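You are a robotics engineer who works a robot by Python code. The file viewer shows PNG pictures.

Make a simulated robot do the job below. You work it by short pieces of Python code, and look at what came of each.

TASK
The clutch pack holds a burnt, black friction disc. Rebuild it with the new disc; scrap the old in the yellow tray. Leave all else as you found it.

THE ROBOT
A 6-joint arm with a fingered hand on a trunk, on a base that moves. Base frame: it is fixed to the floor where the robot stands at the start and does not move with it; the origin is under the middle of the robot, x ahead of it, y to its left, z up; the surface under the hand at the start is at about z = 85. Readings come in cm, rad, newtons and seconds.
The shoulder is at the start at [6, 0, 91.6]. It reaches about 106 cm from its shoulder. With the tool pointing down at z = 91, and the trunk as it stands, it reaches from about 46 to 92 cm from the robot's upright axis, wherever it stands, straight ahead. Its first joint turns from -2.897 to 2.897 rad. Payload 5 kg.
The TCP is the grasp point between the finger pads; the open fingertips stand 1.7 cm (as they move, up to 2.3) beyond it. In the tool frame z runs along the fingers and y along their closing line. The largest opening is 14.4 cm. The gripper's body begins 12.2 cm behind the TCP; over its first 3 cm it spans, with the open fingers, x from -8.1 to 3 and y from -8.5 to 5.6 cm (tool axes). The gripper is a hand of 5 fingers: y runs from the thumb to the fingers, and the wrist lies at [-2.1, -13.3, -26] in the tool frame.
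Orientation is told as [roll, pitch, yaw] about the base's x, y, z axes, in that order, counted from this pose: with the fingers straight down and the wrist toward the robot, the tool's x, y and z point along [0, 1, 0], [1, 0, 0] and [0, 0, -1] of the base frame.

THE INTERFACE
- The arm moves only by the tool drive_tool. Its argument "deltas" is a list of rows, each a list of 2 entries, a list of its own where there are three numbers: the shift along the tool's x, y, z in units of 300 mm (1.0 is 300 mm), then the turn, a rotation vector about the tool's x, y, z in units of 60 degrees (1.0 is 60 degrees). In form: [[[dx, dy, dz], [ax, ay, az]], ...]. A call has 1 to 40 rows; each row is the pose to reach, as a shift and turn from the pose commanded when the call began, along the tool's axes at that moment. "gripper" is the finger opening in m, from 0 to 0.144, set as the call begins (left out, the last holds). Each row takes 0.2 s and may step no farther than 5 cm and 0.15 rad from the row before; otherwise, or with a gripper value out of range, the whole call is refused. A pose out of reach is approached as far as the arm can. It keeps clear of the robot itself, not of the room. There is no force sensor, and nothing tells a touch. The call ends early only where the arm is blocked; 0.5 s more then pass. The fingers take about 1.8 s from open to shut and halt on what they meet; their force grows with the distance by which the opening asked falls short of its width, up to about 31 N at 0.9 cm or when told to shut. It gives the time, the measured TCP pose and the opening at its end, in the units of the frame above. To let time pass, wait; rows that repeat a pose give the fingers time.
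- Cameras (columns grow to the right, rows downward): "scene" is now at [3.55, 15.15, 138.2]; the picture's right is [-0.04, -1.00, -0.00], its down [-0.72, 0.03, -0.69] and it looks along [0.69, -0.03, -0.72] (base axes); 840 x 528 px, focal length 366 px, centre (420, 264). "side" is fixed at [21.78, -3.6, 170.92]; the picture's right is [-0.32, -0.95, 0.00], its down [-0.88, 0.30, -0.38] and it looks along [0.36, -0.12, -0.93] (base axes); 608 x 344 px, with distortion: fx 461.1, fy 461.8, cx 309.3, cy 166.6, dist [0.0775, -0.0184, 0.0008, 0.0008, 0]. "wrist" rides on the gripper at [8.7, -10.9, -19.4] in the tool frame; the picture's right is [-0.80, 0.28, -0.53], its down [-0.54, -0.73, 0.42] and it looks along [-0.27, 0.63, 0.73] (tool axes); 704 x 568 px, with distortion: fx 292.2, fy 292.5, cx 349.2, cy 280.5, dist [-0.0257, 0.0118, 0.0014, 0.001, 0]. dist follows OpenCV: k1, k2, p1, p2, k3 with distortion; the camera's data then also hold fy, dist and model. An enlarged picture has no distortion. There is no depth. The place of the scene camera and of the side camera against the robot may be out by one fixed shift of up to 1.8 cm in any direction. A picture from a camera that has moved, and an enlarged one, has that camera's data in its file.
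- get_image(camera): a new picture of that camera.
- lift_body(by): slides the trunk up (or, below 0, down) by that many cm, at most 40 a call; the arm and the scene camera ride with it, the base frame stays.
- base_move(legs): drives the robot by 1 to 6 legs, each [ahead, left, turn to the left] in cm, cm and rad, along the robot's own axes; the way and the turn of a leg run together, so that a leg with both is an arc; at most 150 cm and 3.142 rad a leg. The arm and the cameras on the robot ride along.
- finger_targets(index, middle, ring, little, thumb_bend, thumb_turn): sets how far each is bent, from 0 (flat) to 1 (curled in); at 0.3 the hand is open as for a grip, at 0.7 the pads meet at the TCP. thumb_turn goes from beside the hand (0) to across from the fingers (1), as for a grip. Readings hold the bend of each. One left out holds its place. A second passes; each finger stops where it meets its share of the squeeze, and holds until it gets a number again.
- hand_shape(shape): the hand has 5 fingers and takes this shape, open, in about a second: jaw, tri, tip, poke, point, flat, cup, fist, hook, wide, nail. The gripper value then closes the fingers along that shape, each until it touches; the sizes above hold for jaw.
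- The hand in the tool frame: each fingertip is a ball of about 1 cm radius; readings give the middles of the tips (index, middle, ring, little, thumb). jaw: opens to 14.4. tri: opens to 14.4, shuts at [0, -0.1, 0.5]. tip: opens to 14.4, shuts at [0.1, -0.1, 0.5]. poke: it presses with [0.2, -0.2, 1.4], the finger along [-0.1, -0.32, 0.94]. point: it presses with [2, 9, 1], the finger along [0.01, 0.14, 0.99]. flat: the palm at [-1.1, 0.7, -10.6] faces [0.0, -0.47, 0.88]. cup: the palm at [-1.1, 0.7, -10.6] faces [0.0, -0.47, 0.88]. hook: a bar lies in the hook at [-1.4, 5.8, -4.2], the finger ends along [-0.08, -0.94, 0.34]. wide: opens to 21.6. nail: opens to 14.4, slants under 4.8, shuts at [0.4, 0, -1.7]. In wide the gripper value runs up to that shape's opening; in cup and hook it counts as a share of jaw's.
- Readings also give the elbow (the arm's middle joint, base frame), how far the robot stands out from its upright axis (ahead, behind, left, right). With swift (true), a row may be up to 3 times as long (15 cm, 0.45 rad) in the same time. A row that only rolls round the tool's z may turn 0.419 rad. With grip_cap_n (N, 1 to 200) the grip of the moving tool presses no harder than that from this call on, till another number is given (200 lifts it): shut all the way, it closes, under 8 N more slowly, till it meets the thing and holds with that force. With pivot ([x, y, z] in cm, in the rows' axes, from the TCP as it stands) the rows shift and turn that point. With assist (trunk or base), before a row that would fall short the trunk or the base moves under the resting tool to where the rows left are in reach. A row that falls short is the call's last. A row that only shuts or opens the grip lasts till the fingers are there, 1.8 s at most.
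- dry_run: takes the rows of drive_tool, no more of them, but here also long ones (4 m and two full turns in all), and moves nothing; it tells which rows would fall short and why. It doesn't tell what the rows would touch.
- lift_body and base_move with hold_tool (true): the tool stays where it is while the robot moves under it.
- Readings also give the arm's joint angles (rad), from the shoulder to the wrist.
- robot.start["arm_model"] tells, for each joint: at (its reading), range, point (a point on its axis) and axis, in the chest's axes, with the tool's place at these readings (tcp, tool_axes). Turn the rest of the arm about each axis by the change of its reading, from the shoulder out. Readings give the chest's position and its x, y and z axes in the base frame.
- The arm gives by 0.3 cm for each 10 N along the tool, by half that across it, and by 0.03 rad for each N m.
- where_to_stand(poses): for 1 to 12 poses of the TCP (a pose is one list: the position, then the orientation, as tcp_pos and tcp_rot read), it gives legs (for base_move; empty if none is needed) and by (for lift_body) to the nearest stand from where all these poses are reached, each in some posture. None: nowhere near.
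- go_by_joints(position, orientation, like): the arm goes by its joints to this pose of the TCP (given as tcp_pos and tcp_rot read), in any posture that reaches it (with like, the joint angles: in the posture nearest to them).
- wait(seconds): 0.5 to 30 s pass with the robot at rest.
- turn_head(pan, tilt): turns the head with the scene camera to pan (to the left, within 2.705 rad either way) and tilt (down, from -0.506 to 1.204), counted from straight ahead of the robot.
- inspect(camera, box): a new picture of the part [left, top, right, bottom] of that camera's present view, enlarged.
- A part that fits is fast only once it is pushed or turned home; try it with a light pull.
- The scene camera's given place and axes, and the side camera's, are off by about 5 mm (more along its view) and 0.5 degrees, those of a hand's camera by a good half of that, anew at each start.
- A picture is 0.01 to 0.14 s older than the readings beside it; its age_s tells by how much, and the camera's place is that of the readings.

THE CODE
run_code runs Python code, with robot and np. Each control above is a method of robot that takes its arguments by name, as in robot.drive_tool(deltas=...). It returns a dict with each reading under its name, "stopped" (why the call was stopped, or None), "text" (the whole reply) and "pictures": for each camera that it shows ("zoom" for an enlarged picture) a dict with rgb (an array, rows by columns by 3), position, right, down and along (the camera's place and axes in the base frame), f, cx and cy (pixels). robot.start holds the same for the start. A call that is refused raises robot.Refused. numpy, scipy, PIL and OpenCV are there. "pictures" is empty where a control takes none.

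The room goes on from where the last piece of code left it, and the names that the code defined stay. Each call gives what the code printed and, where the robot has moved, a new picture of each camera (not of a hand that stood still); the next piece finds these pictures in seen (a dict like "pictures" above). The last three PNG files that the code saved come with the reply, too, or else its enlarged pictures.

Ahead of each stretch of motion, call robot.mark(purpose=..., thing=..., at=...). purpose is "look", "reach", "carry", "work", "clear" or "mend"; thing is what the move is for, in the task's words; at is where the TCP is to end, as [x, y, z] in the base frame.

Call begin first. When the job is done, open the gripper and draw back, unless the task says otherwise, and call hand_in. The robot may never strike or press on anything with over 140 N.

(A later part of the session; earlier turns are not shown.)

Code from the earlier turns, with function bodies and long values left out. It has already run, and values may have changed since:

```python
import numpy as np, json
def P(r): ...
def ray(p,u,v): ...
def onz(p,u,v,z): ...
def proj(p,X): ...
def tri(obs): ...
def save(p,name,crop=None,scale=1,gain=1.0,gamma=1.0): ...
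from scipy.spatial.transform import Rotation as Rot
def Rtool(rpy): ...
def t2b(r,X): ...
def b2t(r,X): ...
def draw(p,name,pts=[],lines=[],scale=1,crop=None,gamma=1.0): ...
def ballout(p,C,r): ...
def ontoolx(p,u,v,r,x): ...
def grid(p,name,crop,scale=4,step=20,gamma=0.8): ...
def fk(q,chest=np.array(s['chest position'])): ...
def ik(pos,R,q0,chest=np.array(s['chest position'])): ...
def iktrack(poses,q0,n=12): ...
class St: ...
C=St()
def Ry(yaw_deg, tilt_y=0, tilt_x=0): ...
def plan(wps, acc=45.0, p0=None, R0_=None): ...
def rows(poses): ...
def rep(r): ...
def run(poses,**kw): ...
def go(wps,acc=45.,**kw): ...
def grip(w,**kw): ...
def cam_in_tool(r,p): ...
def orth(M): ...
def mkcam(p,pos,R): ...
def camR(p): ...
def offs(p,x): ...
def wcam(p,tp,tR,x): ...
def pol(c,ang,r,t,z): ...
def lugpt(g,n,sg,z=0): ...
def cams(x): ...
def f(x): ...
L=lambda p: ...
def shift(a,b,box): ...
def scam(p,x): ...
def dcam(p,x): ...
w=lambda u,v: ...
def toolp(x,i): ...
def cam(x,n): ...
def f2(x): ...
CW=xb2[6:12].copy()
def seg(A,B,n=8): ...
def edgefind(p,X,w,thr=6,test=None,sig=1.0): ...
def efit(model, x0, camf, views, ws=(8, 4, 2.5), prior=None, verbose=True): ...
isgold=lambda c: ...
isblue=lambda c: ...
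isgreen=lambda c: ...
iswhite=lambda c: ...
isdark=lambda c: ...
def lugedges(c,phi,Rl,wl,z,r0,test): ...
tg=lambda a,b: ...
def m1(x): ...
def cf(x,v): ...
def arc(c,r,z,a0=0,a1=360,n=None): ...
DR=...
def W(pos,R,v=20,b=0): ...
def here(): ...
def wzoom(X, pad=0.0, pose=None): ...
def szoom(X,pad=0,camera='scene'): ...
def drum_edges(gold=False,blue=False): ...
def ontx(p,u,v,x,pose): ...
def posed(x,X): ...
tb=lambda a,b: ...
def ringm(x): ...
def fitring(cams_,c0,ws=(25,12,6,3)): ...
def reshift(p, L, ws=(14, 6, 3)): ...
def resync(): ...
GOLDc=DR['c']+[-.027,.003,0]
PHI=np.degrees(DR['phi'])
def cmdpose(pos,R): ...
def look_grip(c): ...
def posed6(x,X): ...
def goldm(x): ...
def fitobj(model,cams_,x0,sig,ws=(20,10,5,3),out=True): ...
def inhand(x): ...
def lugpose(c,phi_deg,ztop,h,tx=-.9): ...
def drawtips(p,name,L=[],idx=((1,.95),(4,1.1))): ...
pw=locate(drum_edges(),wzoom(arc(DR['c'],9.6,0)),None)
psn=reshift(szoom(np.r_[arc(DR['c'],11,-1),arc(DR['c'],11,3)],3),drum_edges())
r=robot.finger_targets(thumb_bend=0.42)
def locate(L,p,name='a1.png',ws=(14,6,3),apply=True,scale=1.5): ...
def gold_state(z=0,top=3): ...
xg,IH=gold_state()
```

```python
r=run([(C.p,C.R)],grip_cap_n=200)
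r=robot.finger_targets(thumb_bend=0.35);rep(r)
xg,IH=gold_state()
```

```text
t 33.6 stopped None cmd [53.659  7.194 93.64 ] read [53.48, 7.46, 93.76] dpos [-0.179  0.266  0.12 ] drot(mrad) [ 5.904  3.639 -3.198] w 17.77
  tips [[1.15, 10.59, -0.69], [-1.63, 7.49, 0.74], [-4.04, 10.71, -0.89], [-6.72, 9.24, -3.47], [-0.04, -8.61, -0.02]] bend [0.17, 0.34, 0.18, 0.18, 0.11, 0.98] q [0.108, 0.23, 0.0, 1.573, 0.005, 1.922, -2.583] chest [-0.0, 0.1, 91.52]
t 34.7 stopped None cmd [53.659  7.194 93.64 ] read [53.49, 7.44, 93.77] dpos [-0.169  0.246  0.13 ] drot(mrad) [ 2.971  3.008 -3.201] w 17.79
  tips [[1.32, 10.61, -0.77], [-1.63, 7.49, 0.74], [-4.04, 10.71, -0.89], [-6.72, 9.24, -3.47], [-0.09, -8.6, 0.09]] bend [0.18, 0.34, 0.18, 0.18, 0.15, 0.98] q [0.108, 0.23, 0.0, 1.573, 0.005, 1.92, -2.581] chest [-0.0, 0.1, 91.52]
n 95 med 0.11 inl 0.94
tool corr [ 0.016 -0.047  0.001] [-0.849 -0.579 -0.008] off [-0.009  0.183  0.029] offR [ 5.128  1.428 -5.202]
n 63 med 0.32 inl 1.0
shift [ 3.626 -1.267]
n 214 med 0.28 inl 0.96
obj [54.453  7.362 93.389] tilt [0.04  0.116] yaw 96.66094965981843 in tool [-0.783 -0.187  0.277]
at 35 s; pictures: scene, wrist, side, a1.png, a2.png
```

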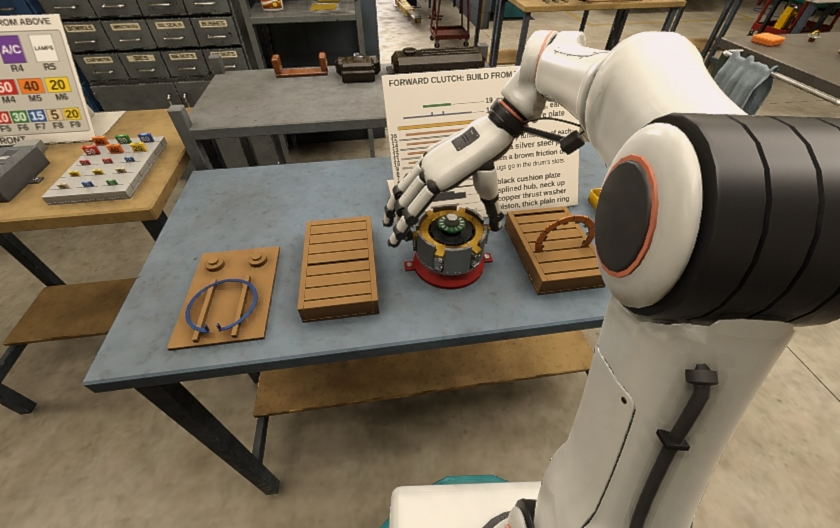

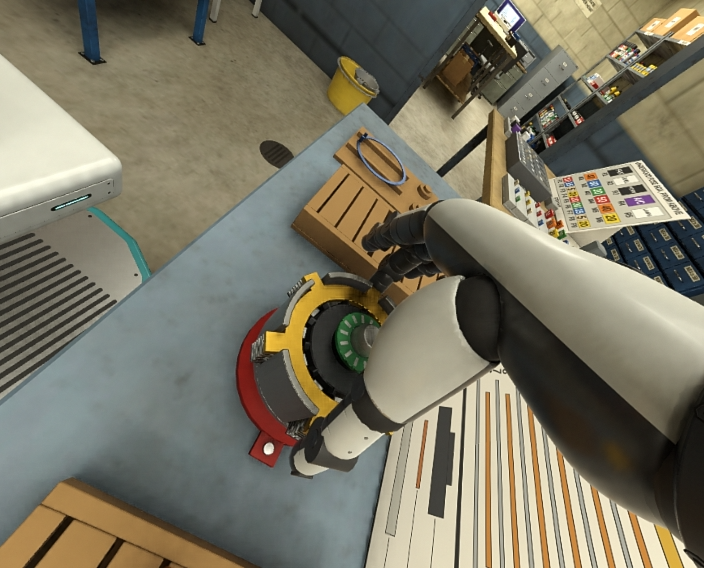

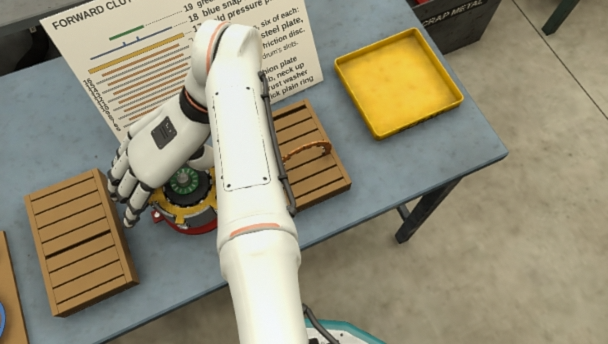

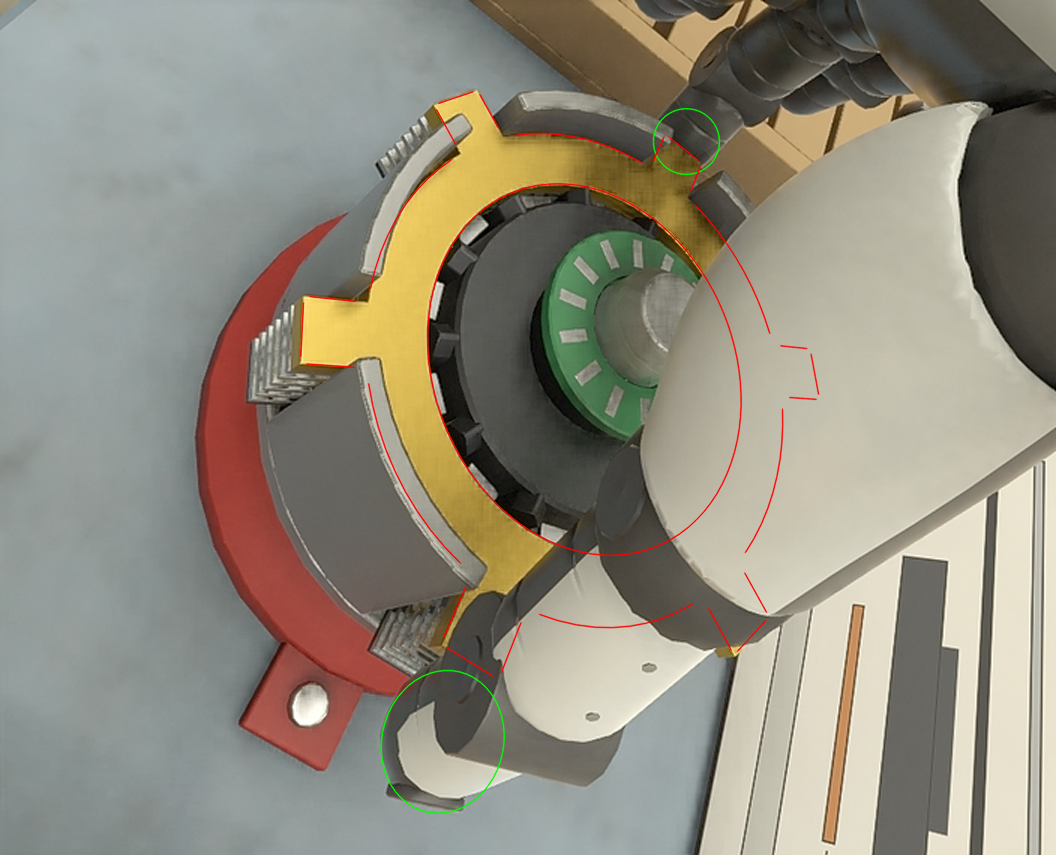

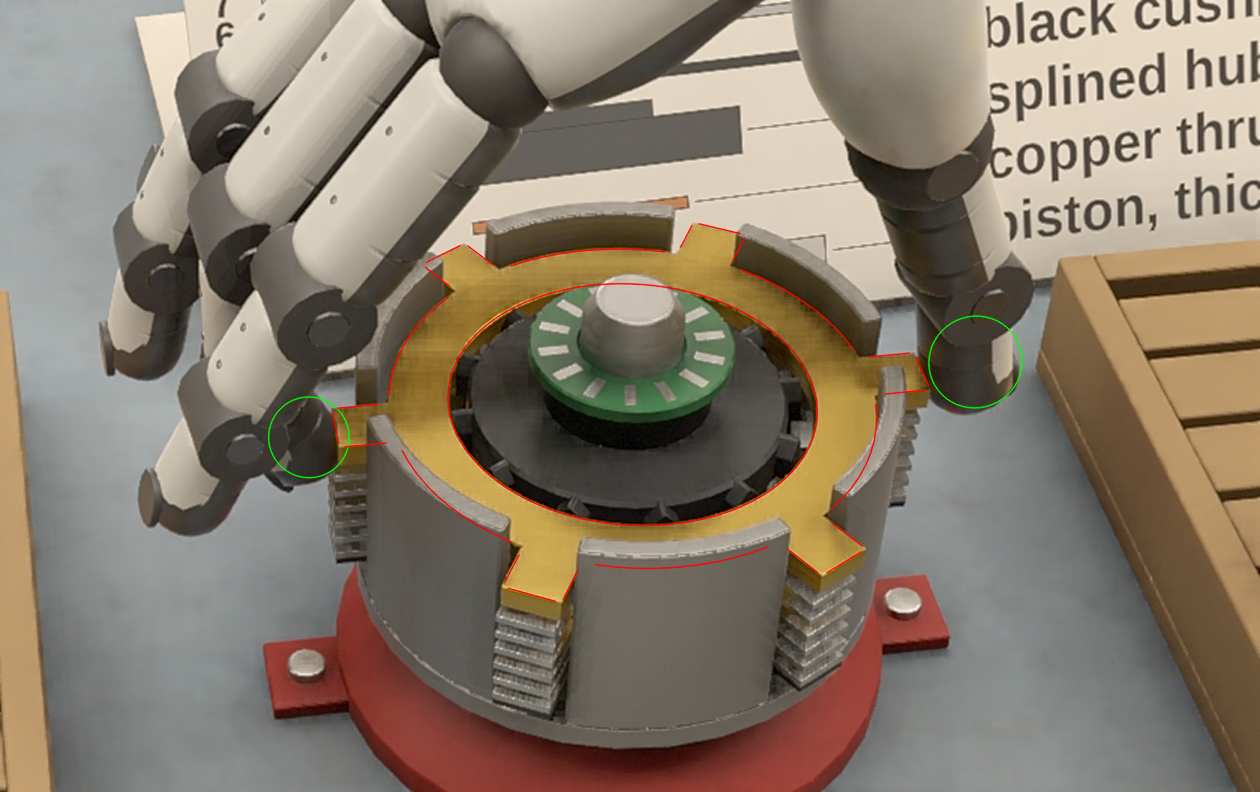

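```python
r=robot.finger_targets(index=0.08,middle=0.21,ring=0.12,little=0.12);rep(r)
def lugpose(c,phi_deg,ztop,h,tx=.6,yc=1.25):
    Rf=Ry(phi_deg+5.55)
    return np.array([c[0],c[1],ztop+h])-Rf@np.array([-.83,yc,0]),Ry(phi_deg+5.55,0,tx)
C.off=np.array([-.01,.10,0.0]);resync()
tgt,Rg_=lugpose([54.45,7.42],PHI,93.40,.45)
r=go([W(tgt,Rg_,6)],acc=30)
xg,IH=gold_state()
```

```text
t 35.9 stopped None cmd [53.659  7.194 93.64 ] read [53.54, 7.29, 93.68] dpos [-0.119  0.096  0.04 ] drot(mrad) [ 1.993  2.798 -3.202] w 19.81
  tips [[1.52, 12.63, -2.18], [-1.62, 10.46, 0.22], [-4.23, 11.84, -1.62], [-6.94, 9.79, -3.99], [-0.08, -8.51, 0.08]] bend [0.07, 0.21, 0.12, 0.12, 0.17, 1.0] q [0.108, 0.23, 0.0, 1.573, 0.003, 1.918, -2.58] chest [0.01, 0.08, 91.52]
t 36.9 stopped None cmd [53.913  5.923 93.85 ] read [53.84, 6.05, 93.95] dpos [-0.073  0.127  0.1  ] drot(mrad) [3.501 1.484 0.936] w 19.73
  tips [[1.43, 12.46, -2.2], [-1.62, 10.46, 0.22], [-4.23, 11.84, -1.62], [-6.94, 9.79, -3.99], [-0.06, -8.46, 0.23]] bend [0.06, 0.21, 0.12, 0.12, 0.17, 1.0] q [0.12, 0.236, 0.0, 1.548, -0.037, 1.941, -2.599] chest [0.01, 0.08, 91.52]
n 114 med 0.19 inl 0.91
tool corr [ 0.069 -0.03   0.043] [-0.294 -0.773 -0.015] off [0.059 0.07  0.043] offR [ 6.208 -0.294 -1.072]
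n 74 med 0.36 inl 0.99
shift [ 2.763 -1.164]
n 238 med 0.35 inl 0.95
obj [54.459  7.365 93.398] tilt [-0.128  0.093] yaw 96.65185108144102 in tool [-0.771  1.239  0.485]
at 37 s; pictures: scene, wrist, side, a1.png, a2.png
```

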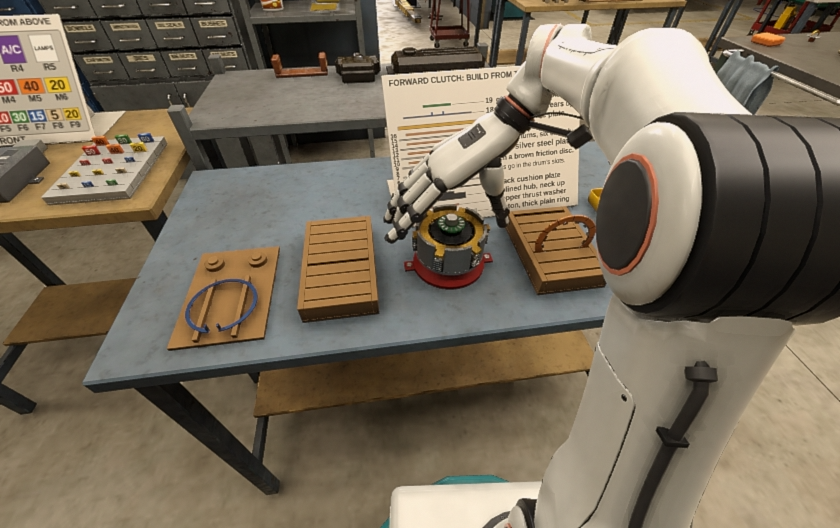

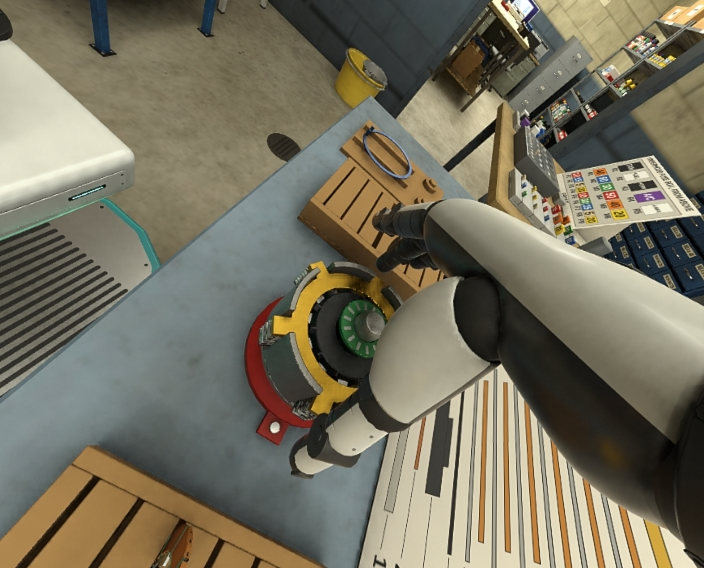

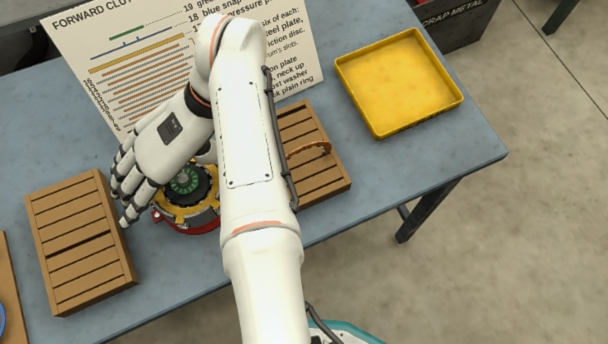

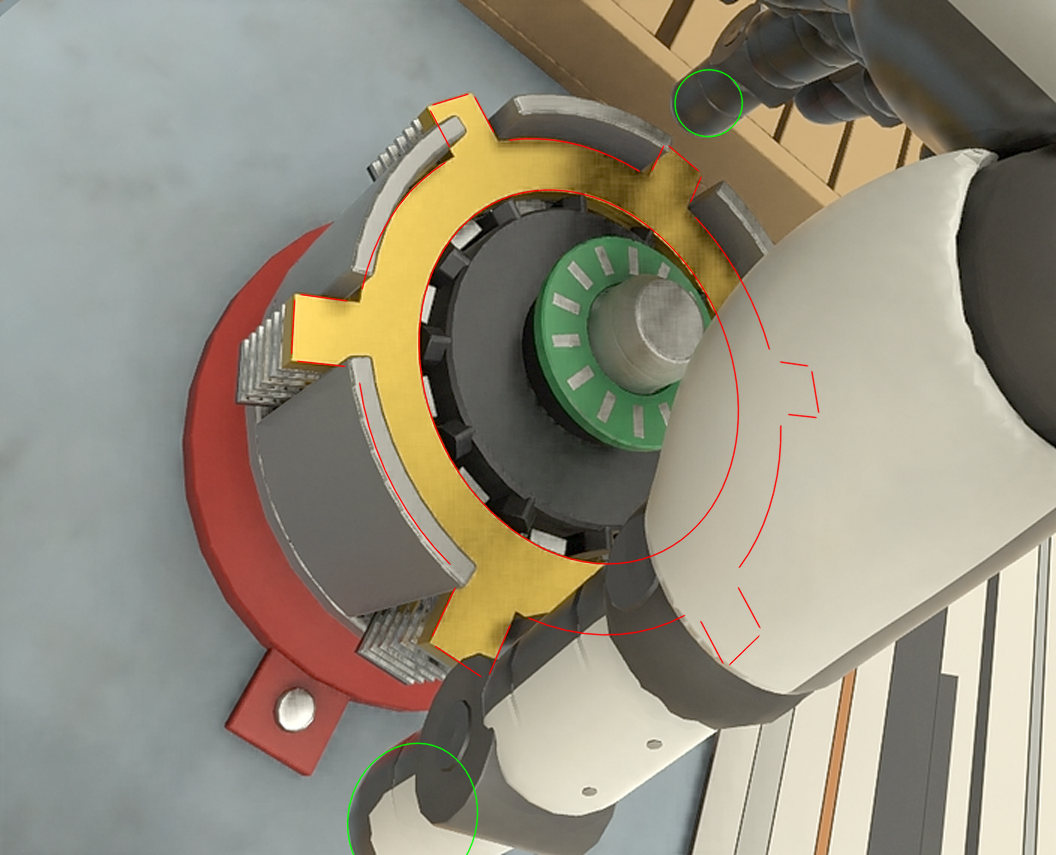

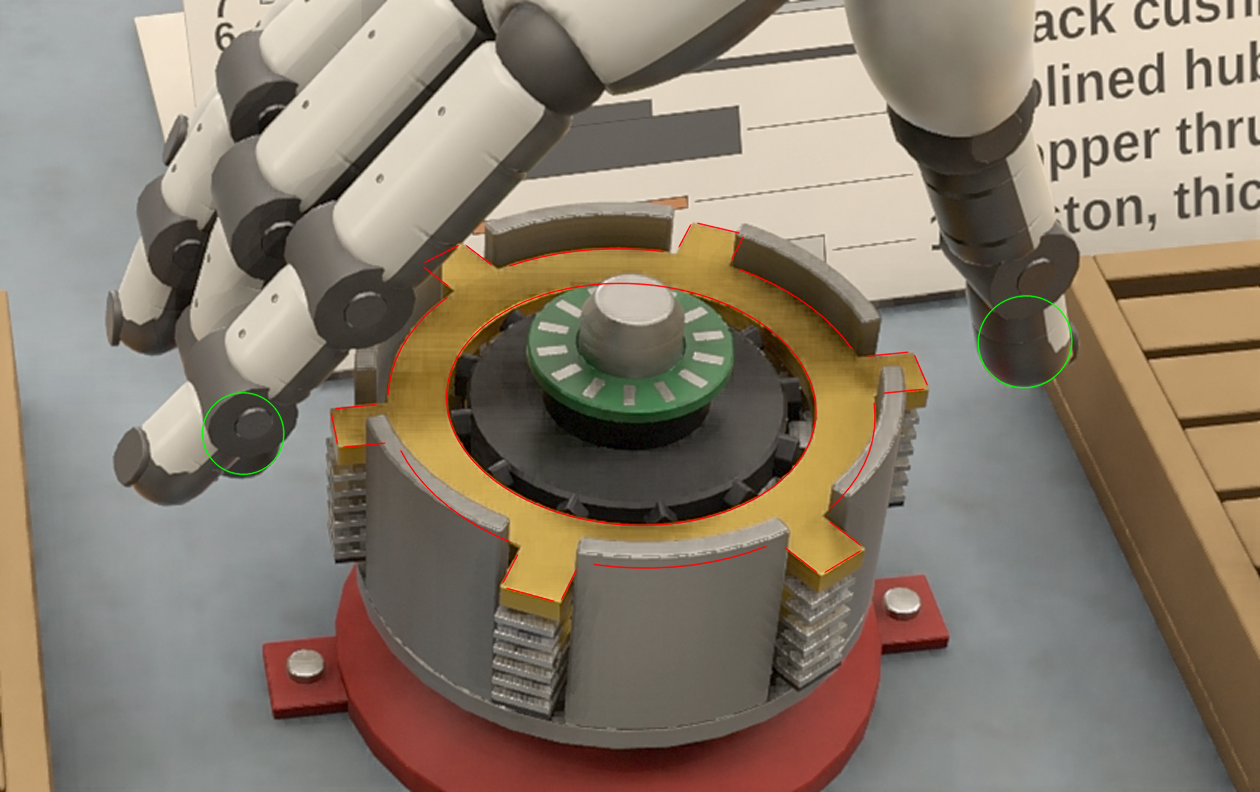

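```python
r=robot.finger_targets(thumb_bend=0.39);rep(r)
xg,IH=gold_state()
```

```text
t 38.2 stopped None cmd [53.913  5.923 93.85 ] read [53.82, 6.07, 93.94] dpos [-0.093  0.147  0.09 ] drot(mrad) [3.501 1.484 0.936] w 19.29
  tips [[1.43, 12.46, -2.2], [-1.62, 10.46, 0.22], [-4.23, 11.84, -1.62], [-6.94, 9.79, -3.99], [0.09, -8.11, 0.36]] bend [0.06, 0.21, 0.12, 0.12, 0.16, 1.0] q [0.119, 0.236, 0.0, 1.548, -0.037, 1.941, -2.597] chest [0.01, 0.08, 91.52]
n 116 med 0.17 inl 0.92
tool corr [-0.027 -0.018  0.041] [-0.76  -1.031  0.023] off [0.031 0.052 0.085] offR [ 5.743 -0.552 -1.034]
n 65 med 0.38 inl 0.97
shift [ 2.796 -1.224]
n 235 med 0.32 inl 0.96
obj [54.457  7.363 93.394] tilt [-0.054  0.111] yaw 96.6707422815775 in tool [-0.799  1.251  0.53 ]
at 38 s; pictures: scene, wrist, side, a1.png, a2.png
```

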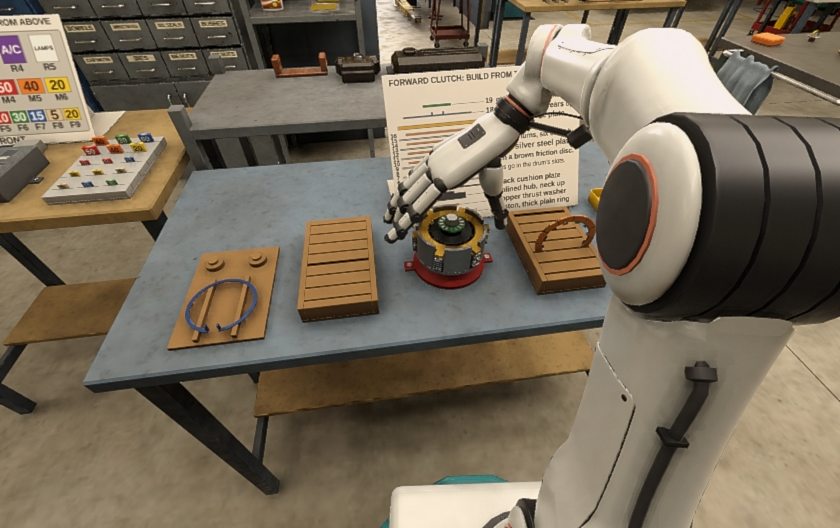

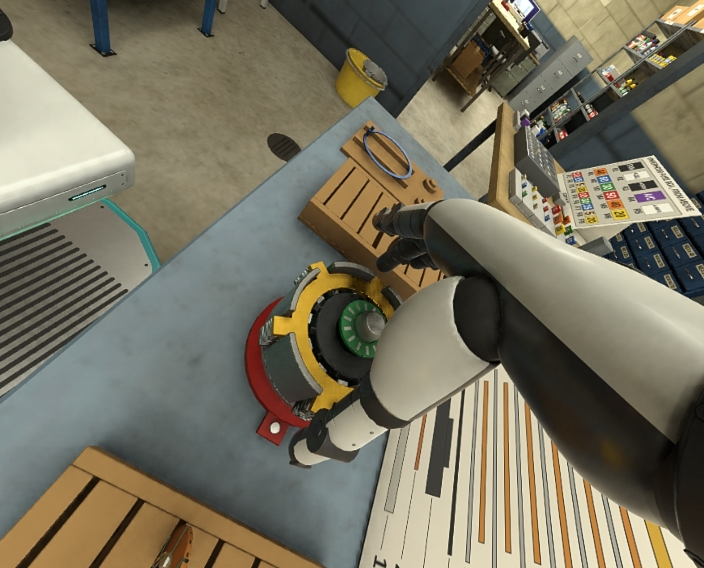

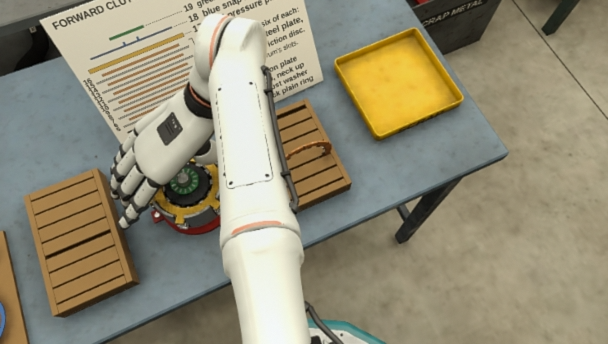

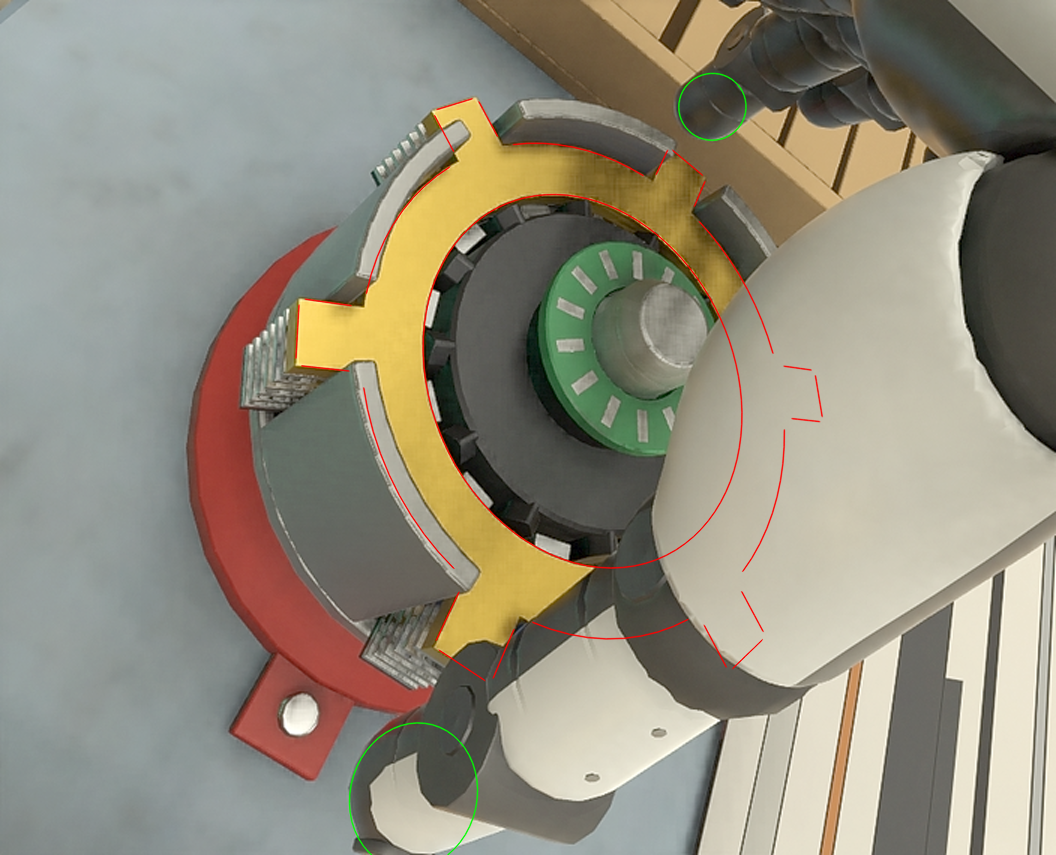

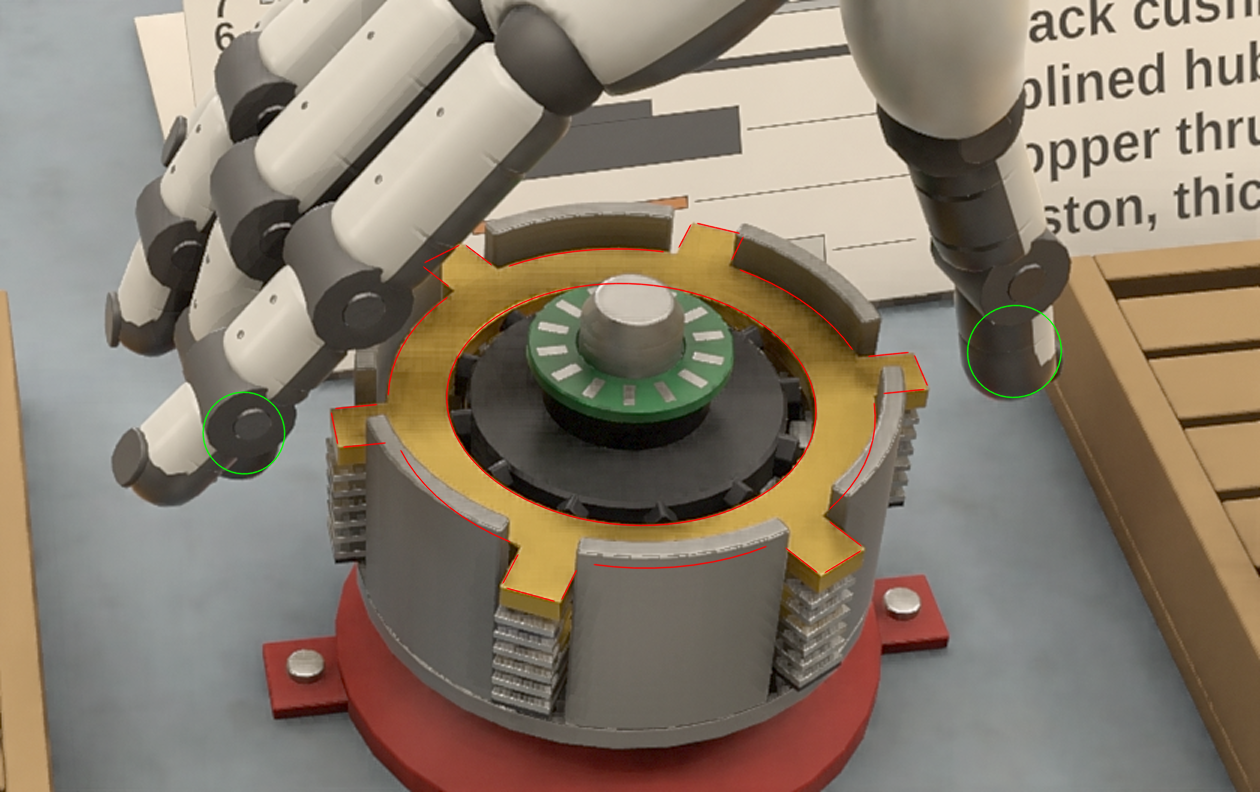

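```python
r=go([W(tgt+[0,0,2.8],Rg_,10)])
r=robot.hand_shape(shape='jaw');rep(r)
save(szoom(np.r_[arc(DR['c'],11,-1),arc(DR['c'],11,7)],3),'a2.png',scale=1.5,gamma=.7)
```

```text
t 39.2 stopped None cmd [53.872  5.971 96.565] read [53.76, 6.07, 96.56] dpos [-0.112  0.099 -0.005] drot(mrad) [ 4.252 -0.862  5.102] w 19.21
  tips [[1.43, 12.46, -2.2], [-1.62, 10.46, 0.22], [-4.23, 11.84, -1.62], [-6.94, 9.79, -3.99], [0.04, -7.99, 0.28]] bend [0.06, 0.21, 0.12, 0.12, 0.15, 1.0] q [0.117, 0.227, 0.0, 1.494, -0.073, 2.014, -2.599] chest [0.01, 0.08, 91.51]
t 40.1 stopped None cmd [53.872  5.971 96.565] read [53.76, 6.05, 96.53] dpos [-0.112  0.079 -0.035] drot(mrad) [ 4.252 -0.862  5.102] w 13.91
  tips [[0.89, 8.15, 0.45], [-1.58, 8.23, 0.65], [-3.92, 8.4, 0.0], [-6.16, 8.37, -2.76], [0.05, -8.23, 0.23]] bend [0.3, 0.3, 0.29, 0.28, 0.32, 0.98] q [0.117, 0.227, 0.0, 1.494, -0.073, 2.012, -2.599] chest [0.01, 0.08, 91.52]
at 40 s; pictures: scene, wrist, side, a2.png
```

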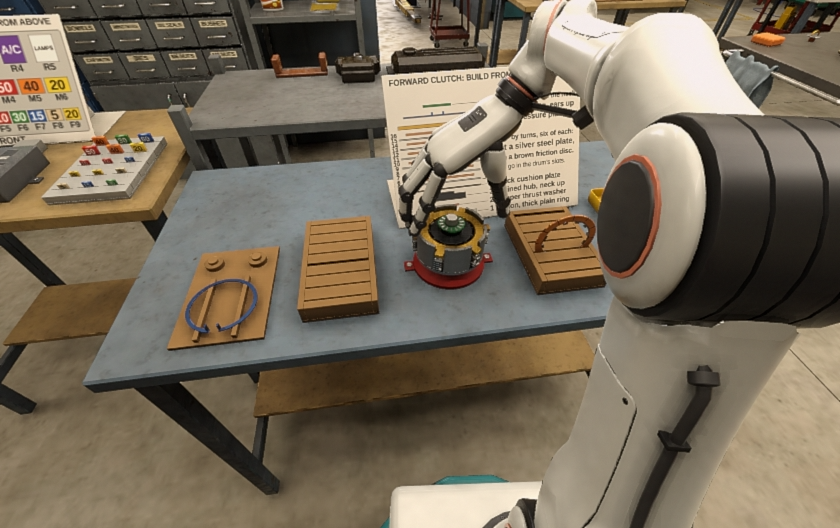

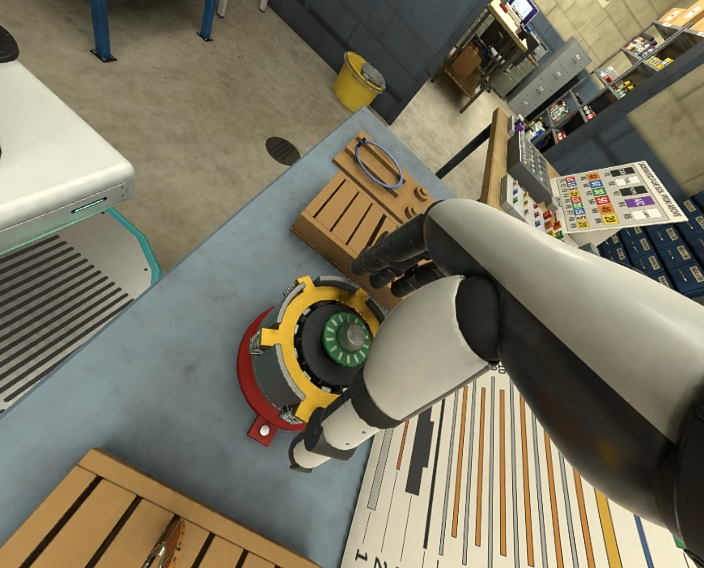

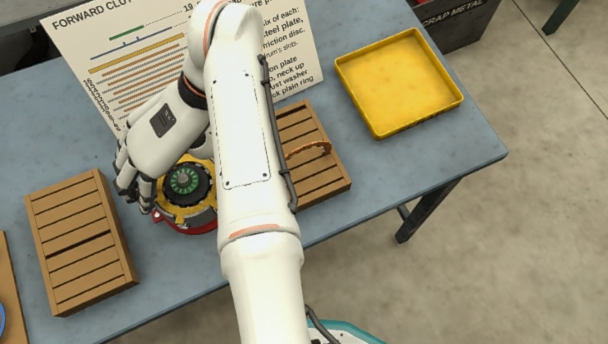

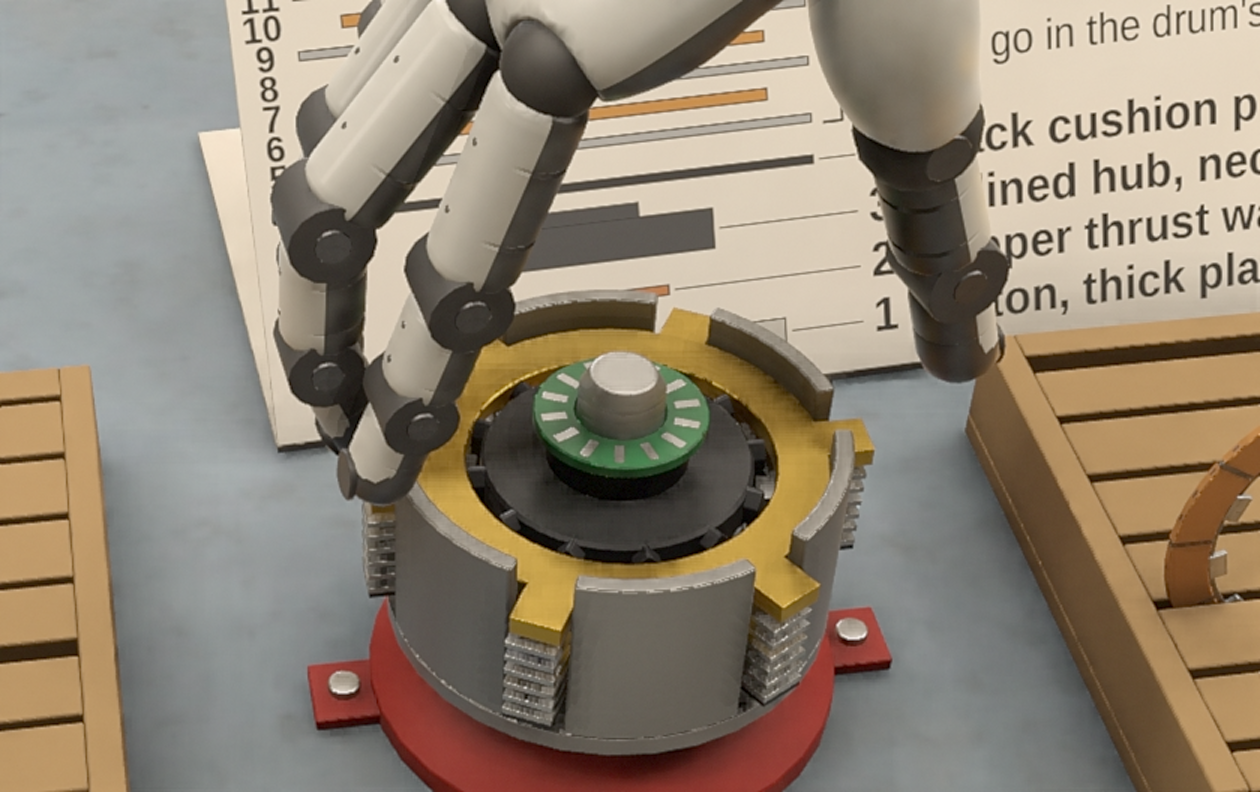

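```python
def thumbpic(): return P(robot.inspect(camera='wrist',box=[270,370,400,500]))
t0=thumbpic()
r=robot.finger_targets(index=0.06,middle=0.22,ring=0.12,little=0.12);rep(r)
t1=thumbpic()
r=go([W(tgt+[0,0,0],Rg_,8)])
t2=thumbpic()
save(np.hstack([t0['rgb'],t1['rgb'],t2['rgb']]),'a1.png',gamma=.7,scale=.7)
```

```text
t 41.4 stopped None cmd [53.872  5.971 96.565] read [53.76, 6.06, 96.53] dpos [-0.112  0.089 -0.035] drot(mrad) [ 4.252 -0.862  5.102] w 17.65
  tips [[1.26, 10.89, -0.96], [-1.57, 10.23, 0.38], [-4.27, 11.87, -1.59], [-6.71, 9.05, -3.32], [0.01, -8.27, 0.3]] bend [0.18, 0.22, 0.12, 0.19, 0.33, 0.98] q [0.117, 0.227, 0.0, 1.494, -0.073, 2.014, -2.599] chest [0.01, 0.08, 91.52]
t 42.5 stopped None cmd [53.872  5.971 93.765] read [53.85, 5.94, 93.91] dpos [-0.022 -0.031  0.145] drot(mrad) [3.822 1.091 5.074] w 19.96
  tips [[1.47, 12.88, -2.63], [-1.57, 10.23, 0.38], [-4.27, 11.87, -1.59], [-6.87, 9.74, -3.87], [0.01, -8.27, 0.3]] bend [0.04, 0.22, 0.12, 0.12, 0.32, 0.98] q [0.119, 0.239, 0.0, 1.546, -0.037, 1.939, -2.597] chest [0.01, 0.08, 91.52]
at 43 s; pictures: scene, wrist, side, a1.png
```

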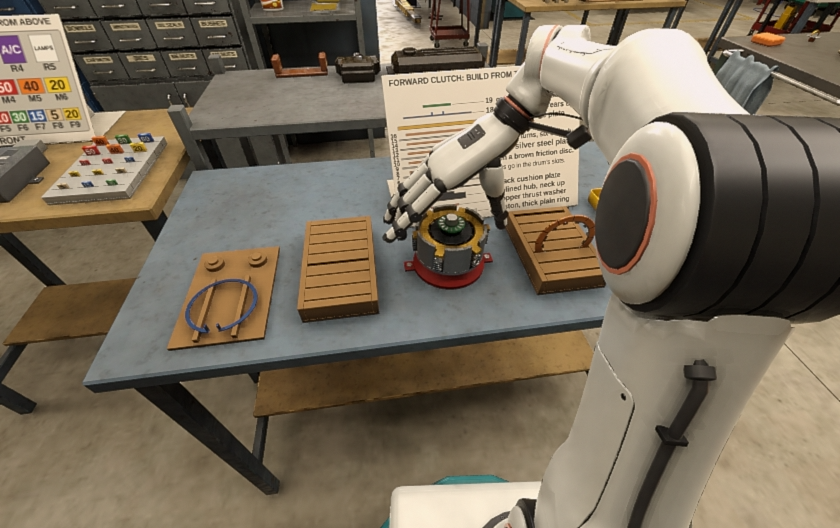

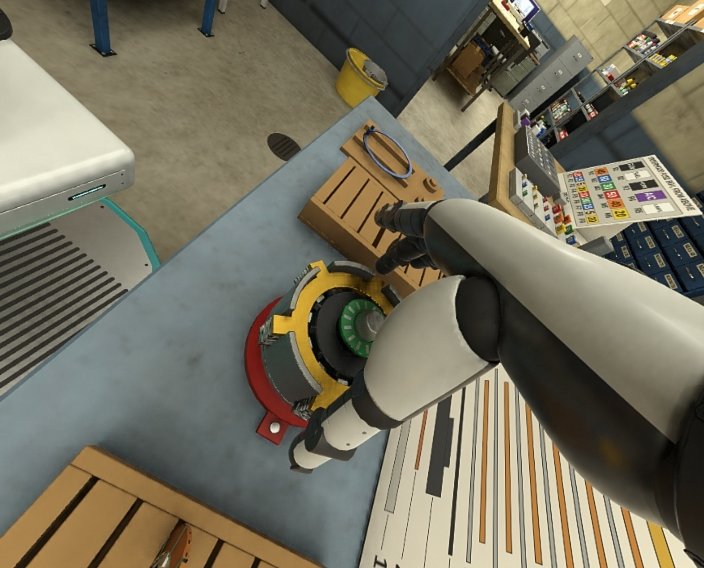

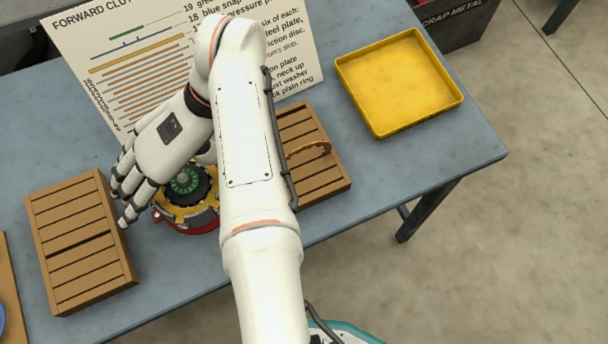

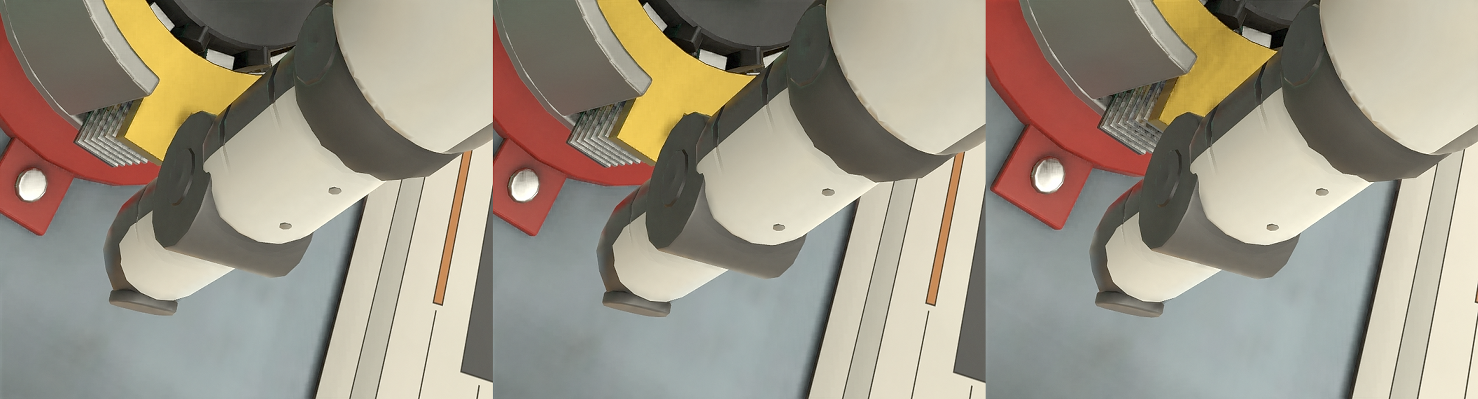

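```python
r=robot.finger_targets(middle=0.305,thumb_bend=0.405);rep(r)
C.off=np.array([.03,.0,.1]);xg,IH=gold_state()
```

```text
t 43.8 stopped None cmd [53.872  5.971 93.765] read [53.82, 6.47, 93.96] dpos [-0.052  0.499  0.195] drot(mrad) [1.018 4.565 1.014] w 19.82
  tips [[1.4, 13.05, -2.65], [-1.51, 8.49, 0.59], [-4.27, 11.87, -1.59], [-6.93, 9.86, -3.96], [0.19, -8.04, 0.22]] bend [0.03, 0.29, 0.12, 0.11, 0.16, 1.0] q [0.112, 0.237, 0.0, 1.546, -0.035, 1.936, -2.583] chest [0.08, 0.02, 91.68]
n 97 med 0.12 inl 0.9
tool corr [0.062 0.449 0.047] [-0.404 -0.395 -0.014] off [0.092 0.449 0.147] offR [ 3.619  3.167 -0.993]
n 73 med 0.41 inl 1.0
shift [ 5.392 -1.426]
n 226 med 0.29 inl 0.96
obj [54.456  7.358 93.397] tilt [0.016 0.163] yaw 96.68180124323014 in tool [-0.682  0.82   0.504]
at 44 s; pictures: scene, wrist, side, a1.png, a2.png
```

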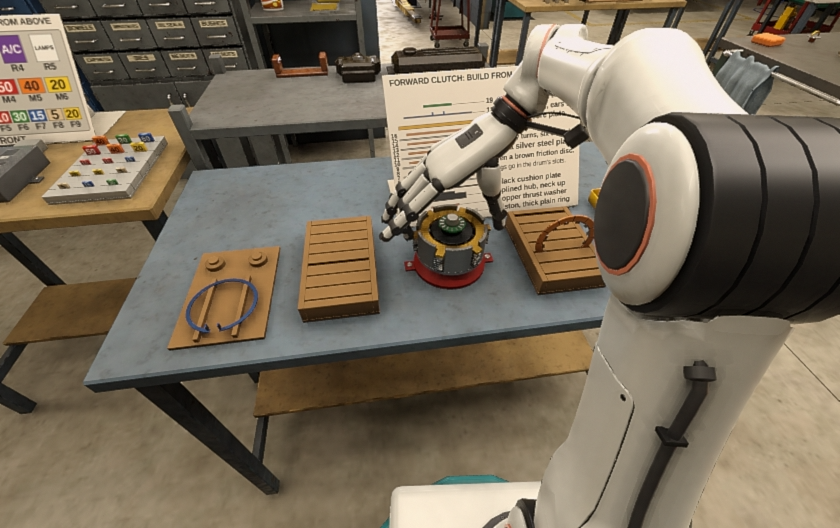

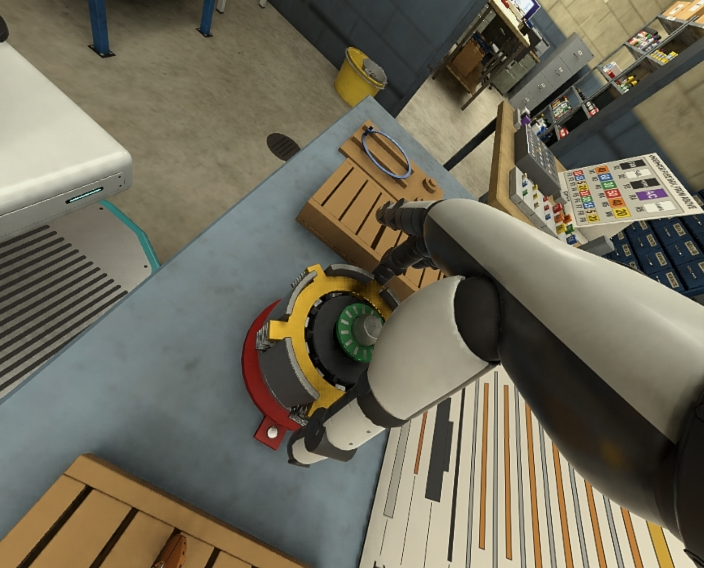

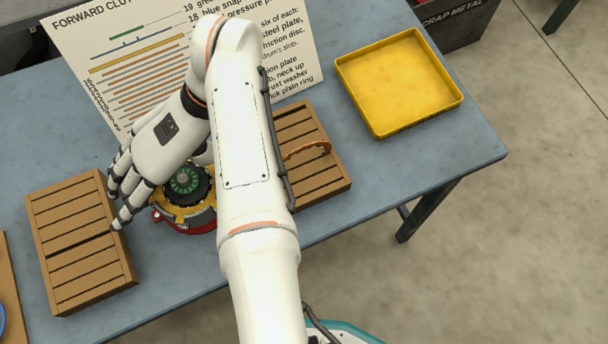

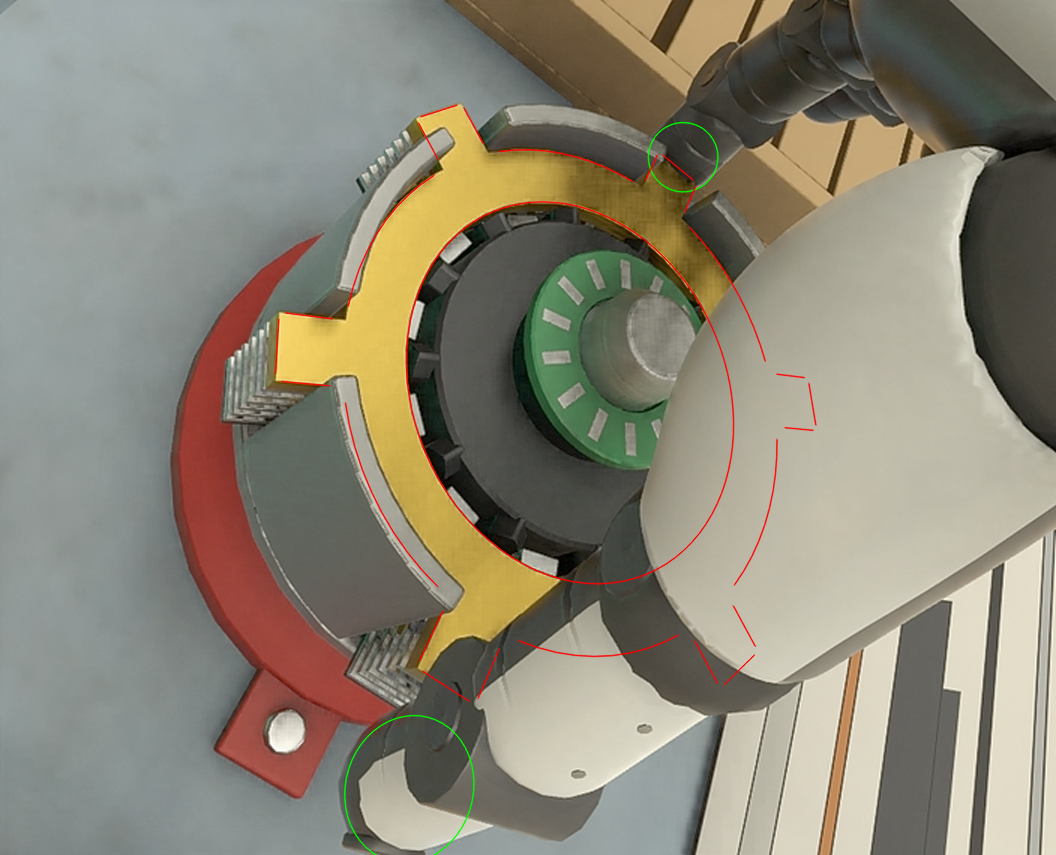

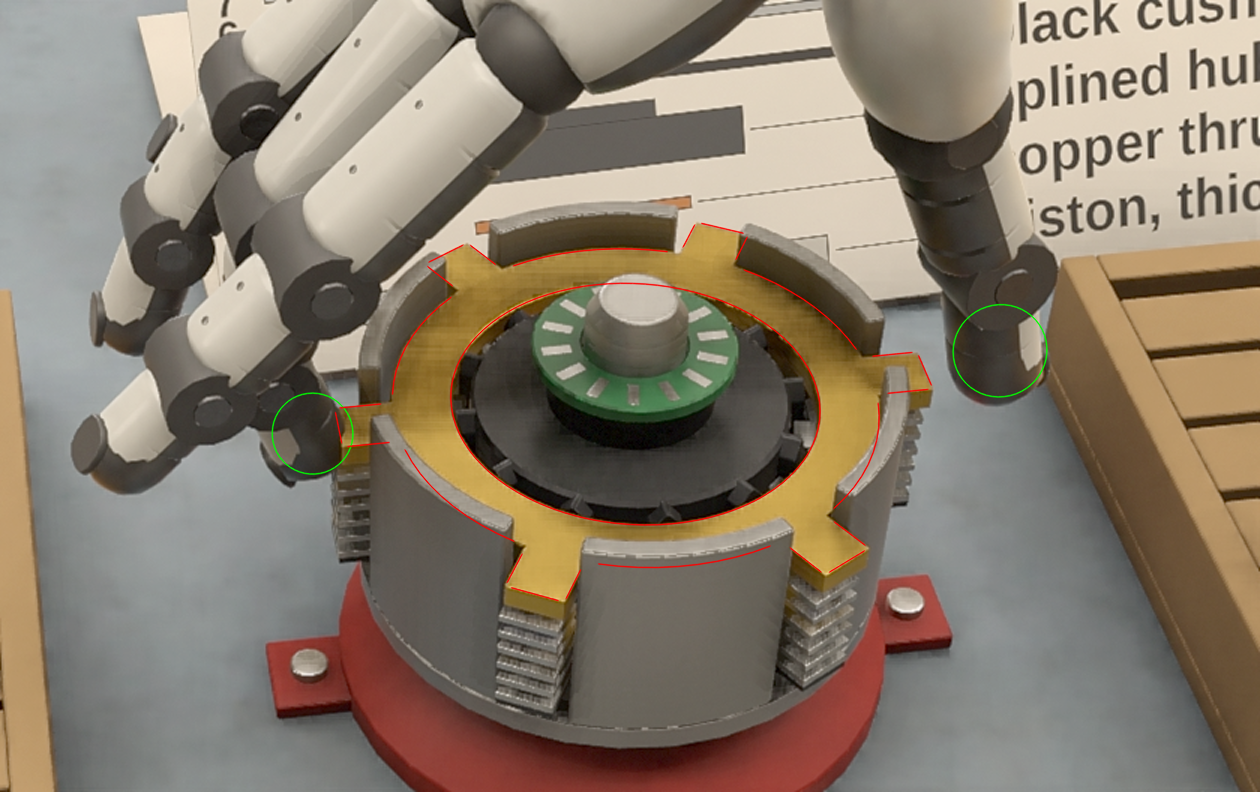

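```python
r=robot.finger_targets(middle=0.22);rep(r)
C.off=np.array([.03,.07,.06]);resync()
tgt,Rg_=lugpose([54.45,7.42],PHI,93.40,.55,tx=.4,yc=1.5)
r=go([W(tgt+[0,0,3.0],Rg_,10)])
r=grip(12.0)
t0=thumbpic()
r=robot.finger_targets(index=0.10,middle=0.215,ring=0.12,little=0.15);rep(r)
t1=thumbpic()
save(np.hstack([t0['rgb'],t1['rgb']]),'a1.png',gamma=.7,scale=.7)
J1=reshift(szoom(np.r_[arc(DR['c'],11,-1),arc(DR['c'],11,7)],3),drum_edges());drawtips(J1,'a2.png')
```

```text
t 45.1 stopped None cmd [53.872  5.971 93.765] read [53.92, 6.05, 93.94] dpos [0.048 0.079 0.175] drot(mrad) [-1.694  2.952 -2.976] w 19.83
  tips [[1.4, 13.05, -2.65], [-1.54, 10.17, 0.33], [-4.27, 11.87, -1.59], [-6.93, 9.94, -4.04], [0.49, -8.1, 0.26]] bend [0.03, 0.22, 0.12, 0.11, 0.17, 1.0] q [0.115, 0.237, 0.0, 1.546, -0.038, 1.934, -2.583] chest [0.07, 0.07, 91.58]
t 46.2 stopped None cmd [53.926  5.708 96.89 ] read [53.78, 5.71, 97.09] dpos [-0.146  0.002  0.2  ] drot(mrad) [0.092 2.717 2.152] w 19.82
  tips [[1.4, 13.05, -2.65], [-1.54, 10.17, 0.33], [-4.27, 11.87, -1.59], [-6.92, 9.94, -4.13], [0.49, -8.1, 0.26]] bend [0.03, 0.22, 0.12, 0.1, 0.16, 1.0] q [0.126, 0.232, 0.0, 1.48, -0.086, 2.035, -2.613] chest [0.07, 0.07, 91.57]
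t 47.5 stopped None cmd [53.926  5.708 96.89 ] read [53.77, 5.72, 97.08] dpos [-0.156  0.012  0.19 ] drot(mrad) [-0.343  4.67   2.136] w 12.15
  tips [[0.93, 6.72, 0.65], [-1.45, 6.89, 0.45], [-3.92, 7.14, 0.04], [-6.11, 7.22, -2.33], [0.03, -6.99, 0.54]] bend [0.38, 0.37, 0.37, 0.36, 0.35, 0.98] q [0.124, 0.232, 0.0, 1.48, -0.086, 2.037, -2.613] chest [0.07, 0.06, 91.58]
t 48.8 stopped None cmd [53.926  5.708 96.89 ] read [53.77, 5.73, 97.08] dpos [-0.156  0.022  0.19 ] drot(mrad) [-0.343  4.67   2.136] w 17.21
  tips [[1.26, 11.5, -1.24], [-1.64, 10.36, 0.22], [-4.26, 11.52, -1.35], [-6.38, 8.03, -2.65], [0.05, -7.25, 0.4]] bend [0.13, 0.21, 0.14, 0.28, 0.17, 0.98] q [0.124, 0.232, 0.0, 1.48, -0.086, 2.037, -2.613] chest [0.07, 0.07, 91.58]
n 96 med 0.24 inl 0.99
shift [ 2.312 -1.09 ]
at 49 s; pictures: scene, wrist, side, a1.png, a2.png
```

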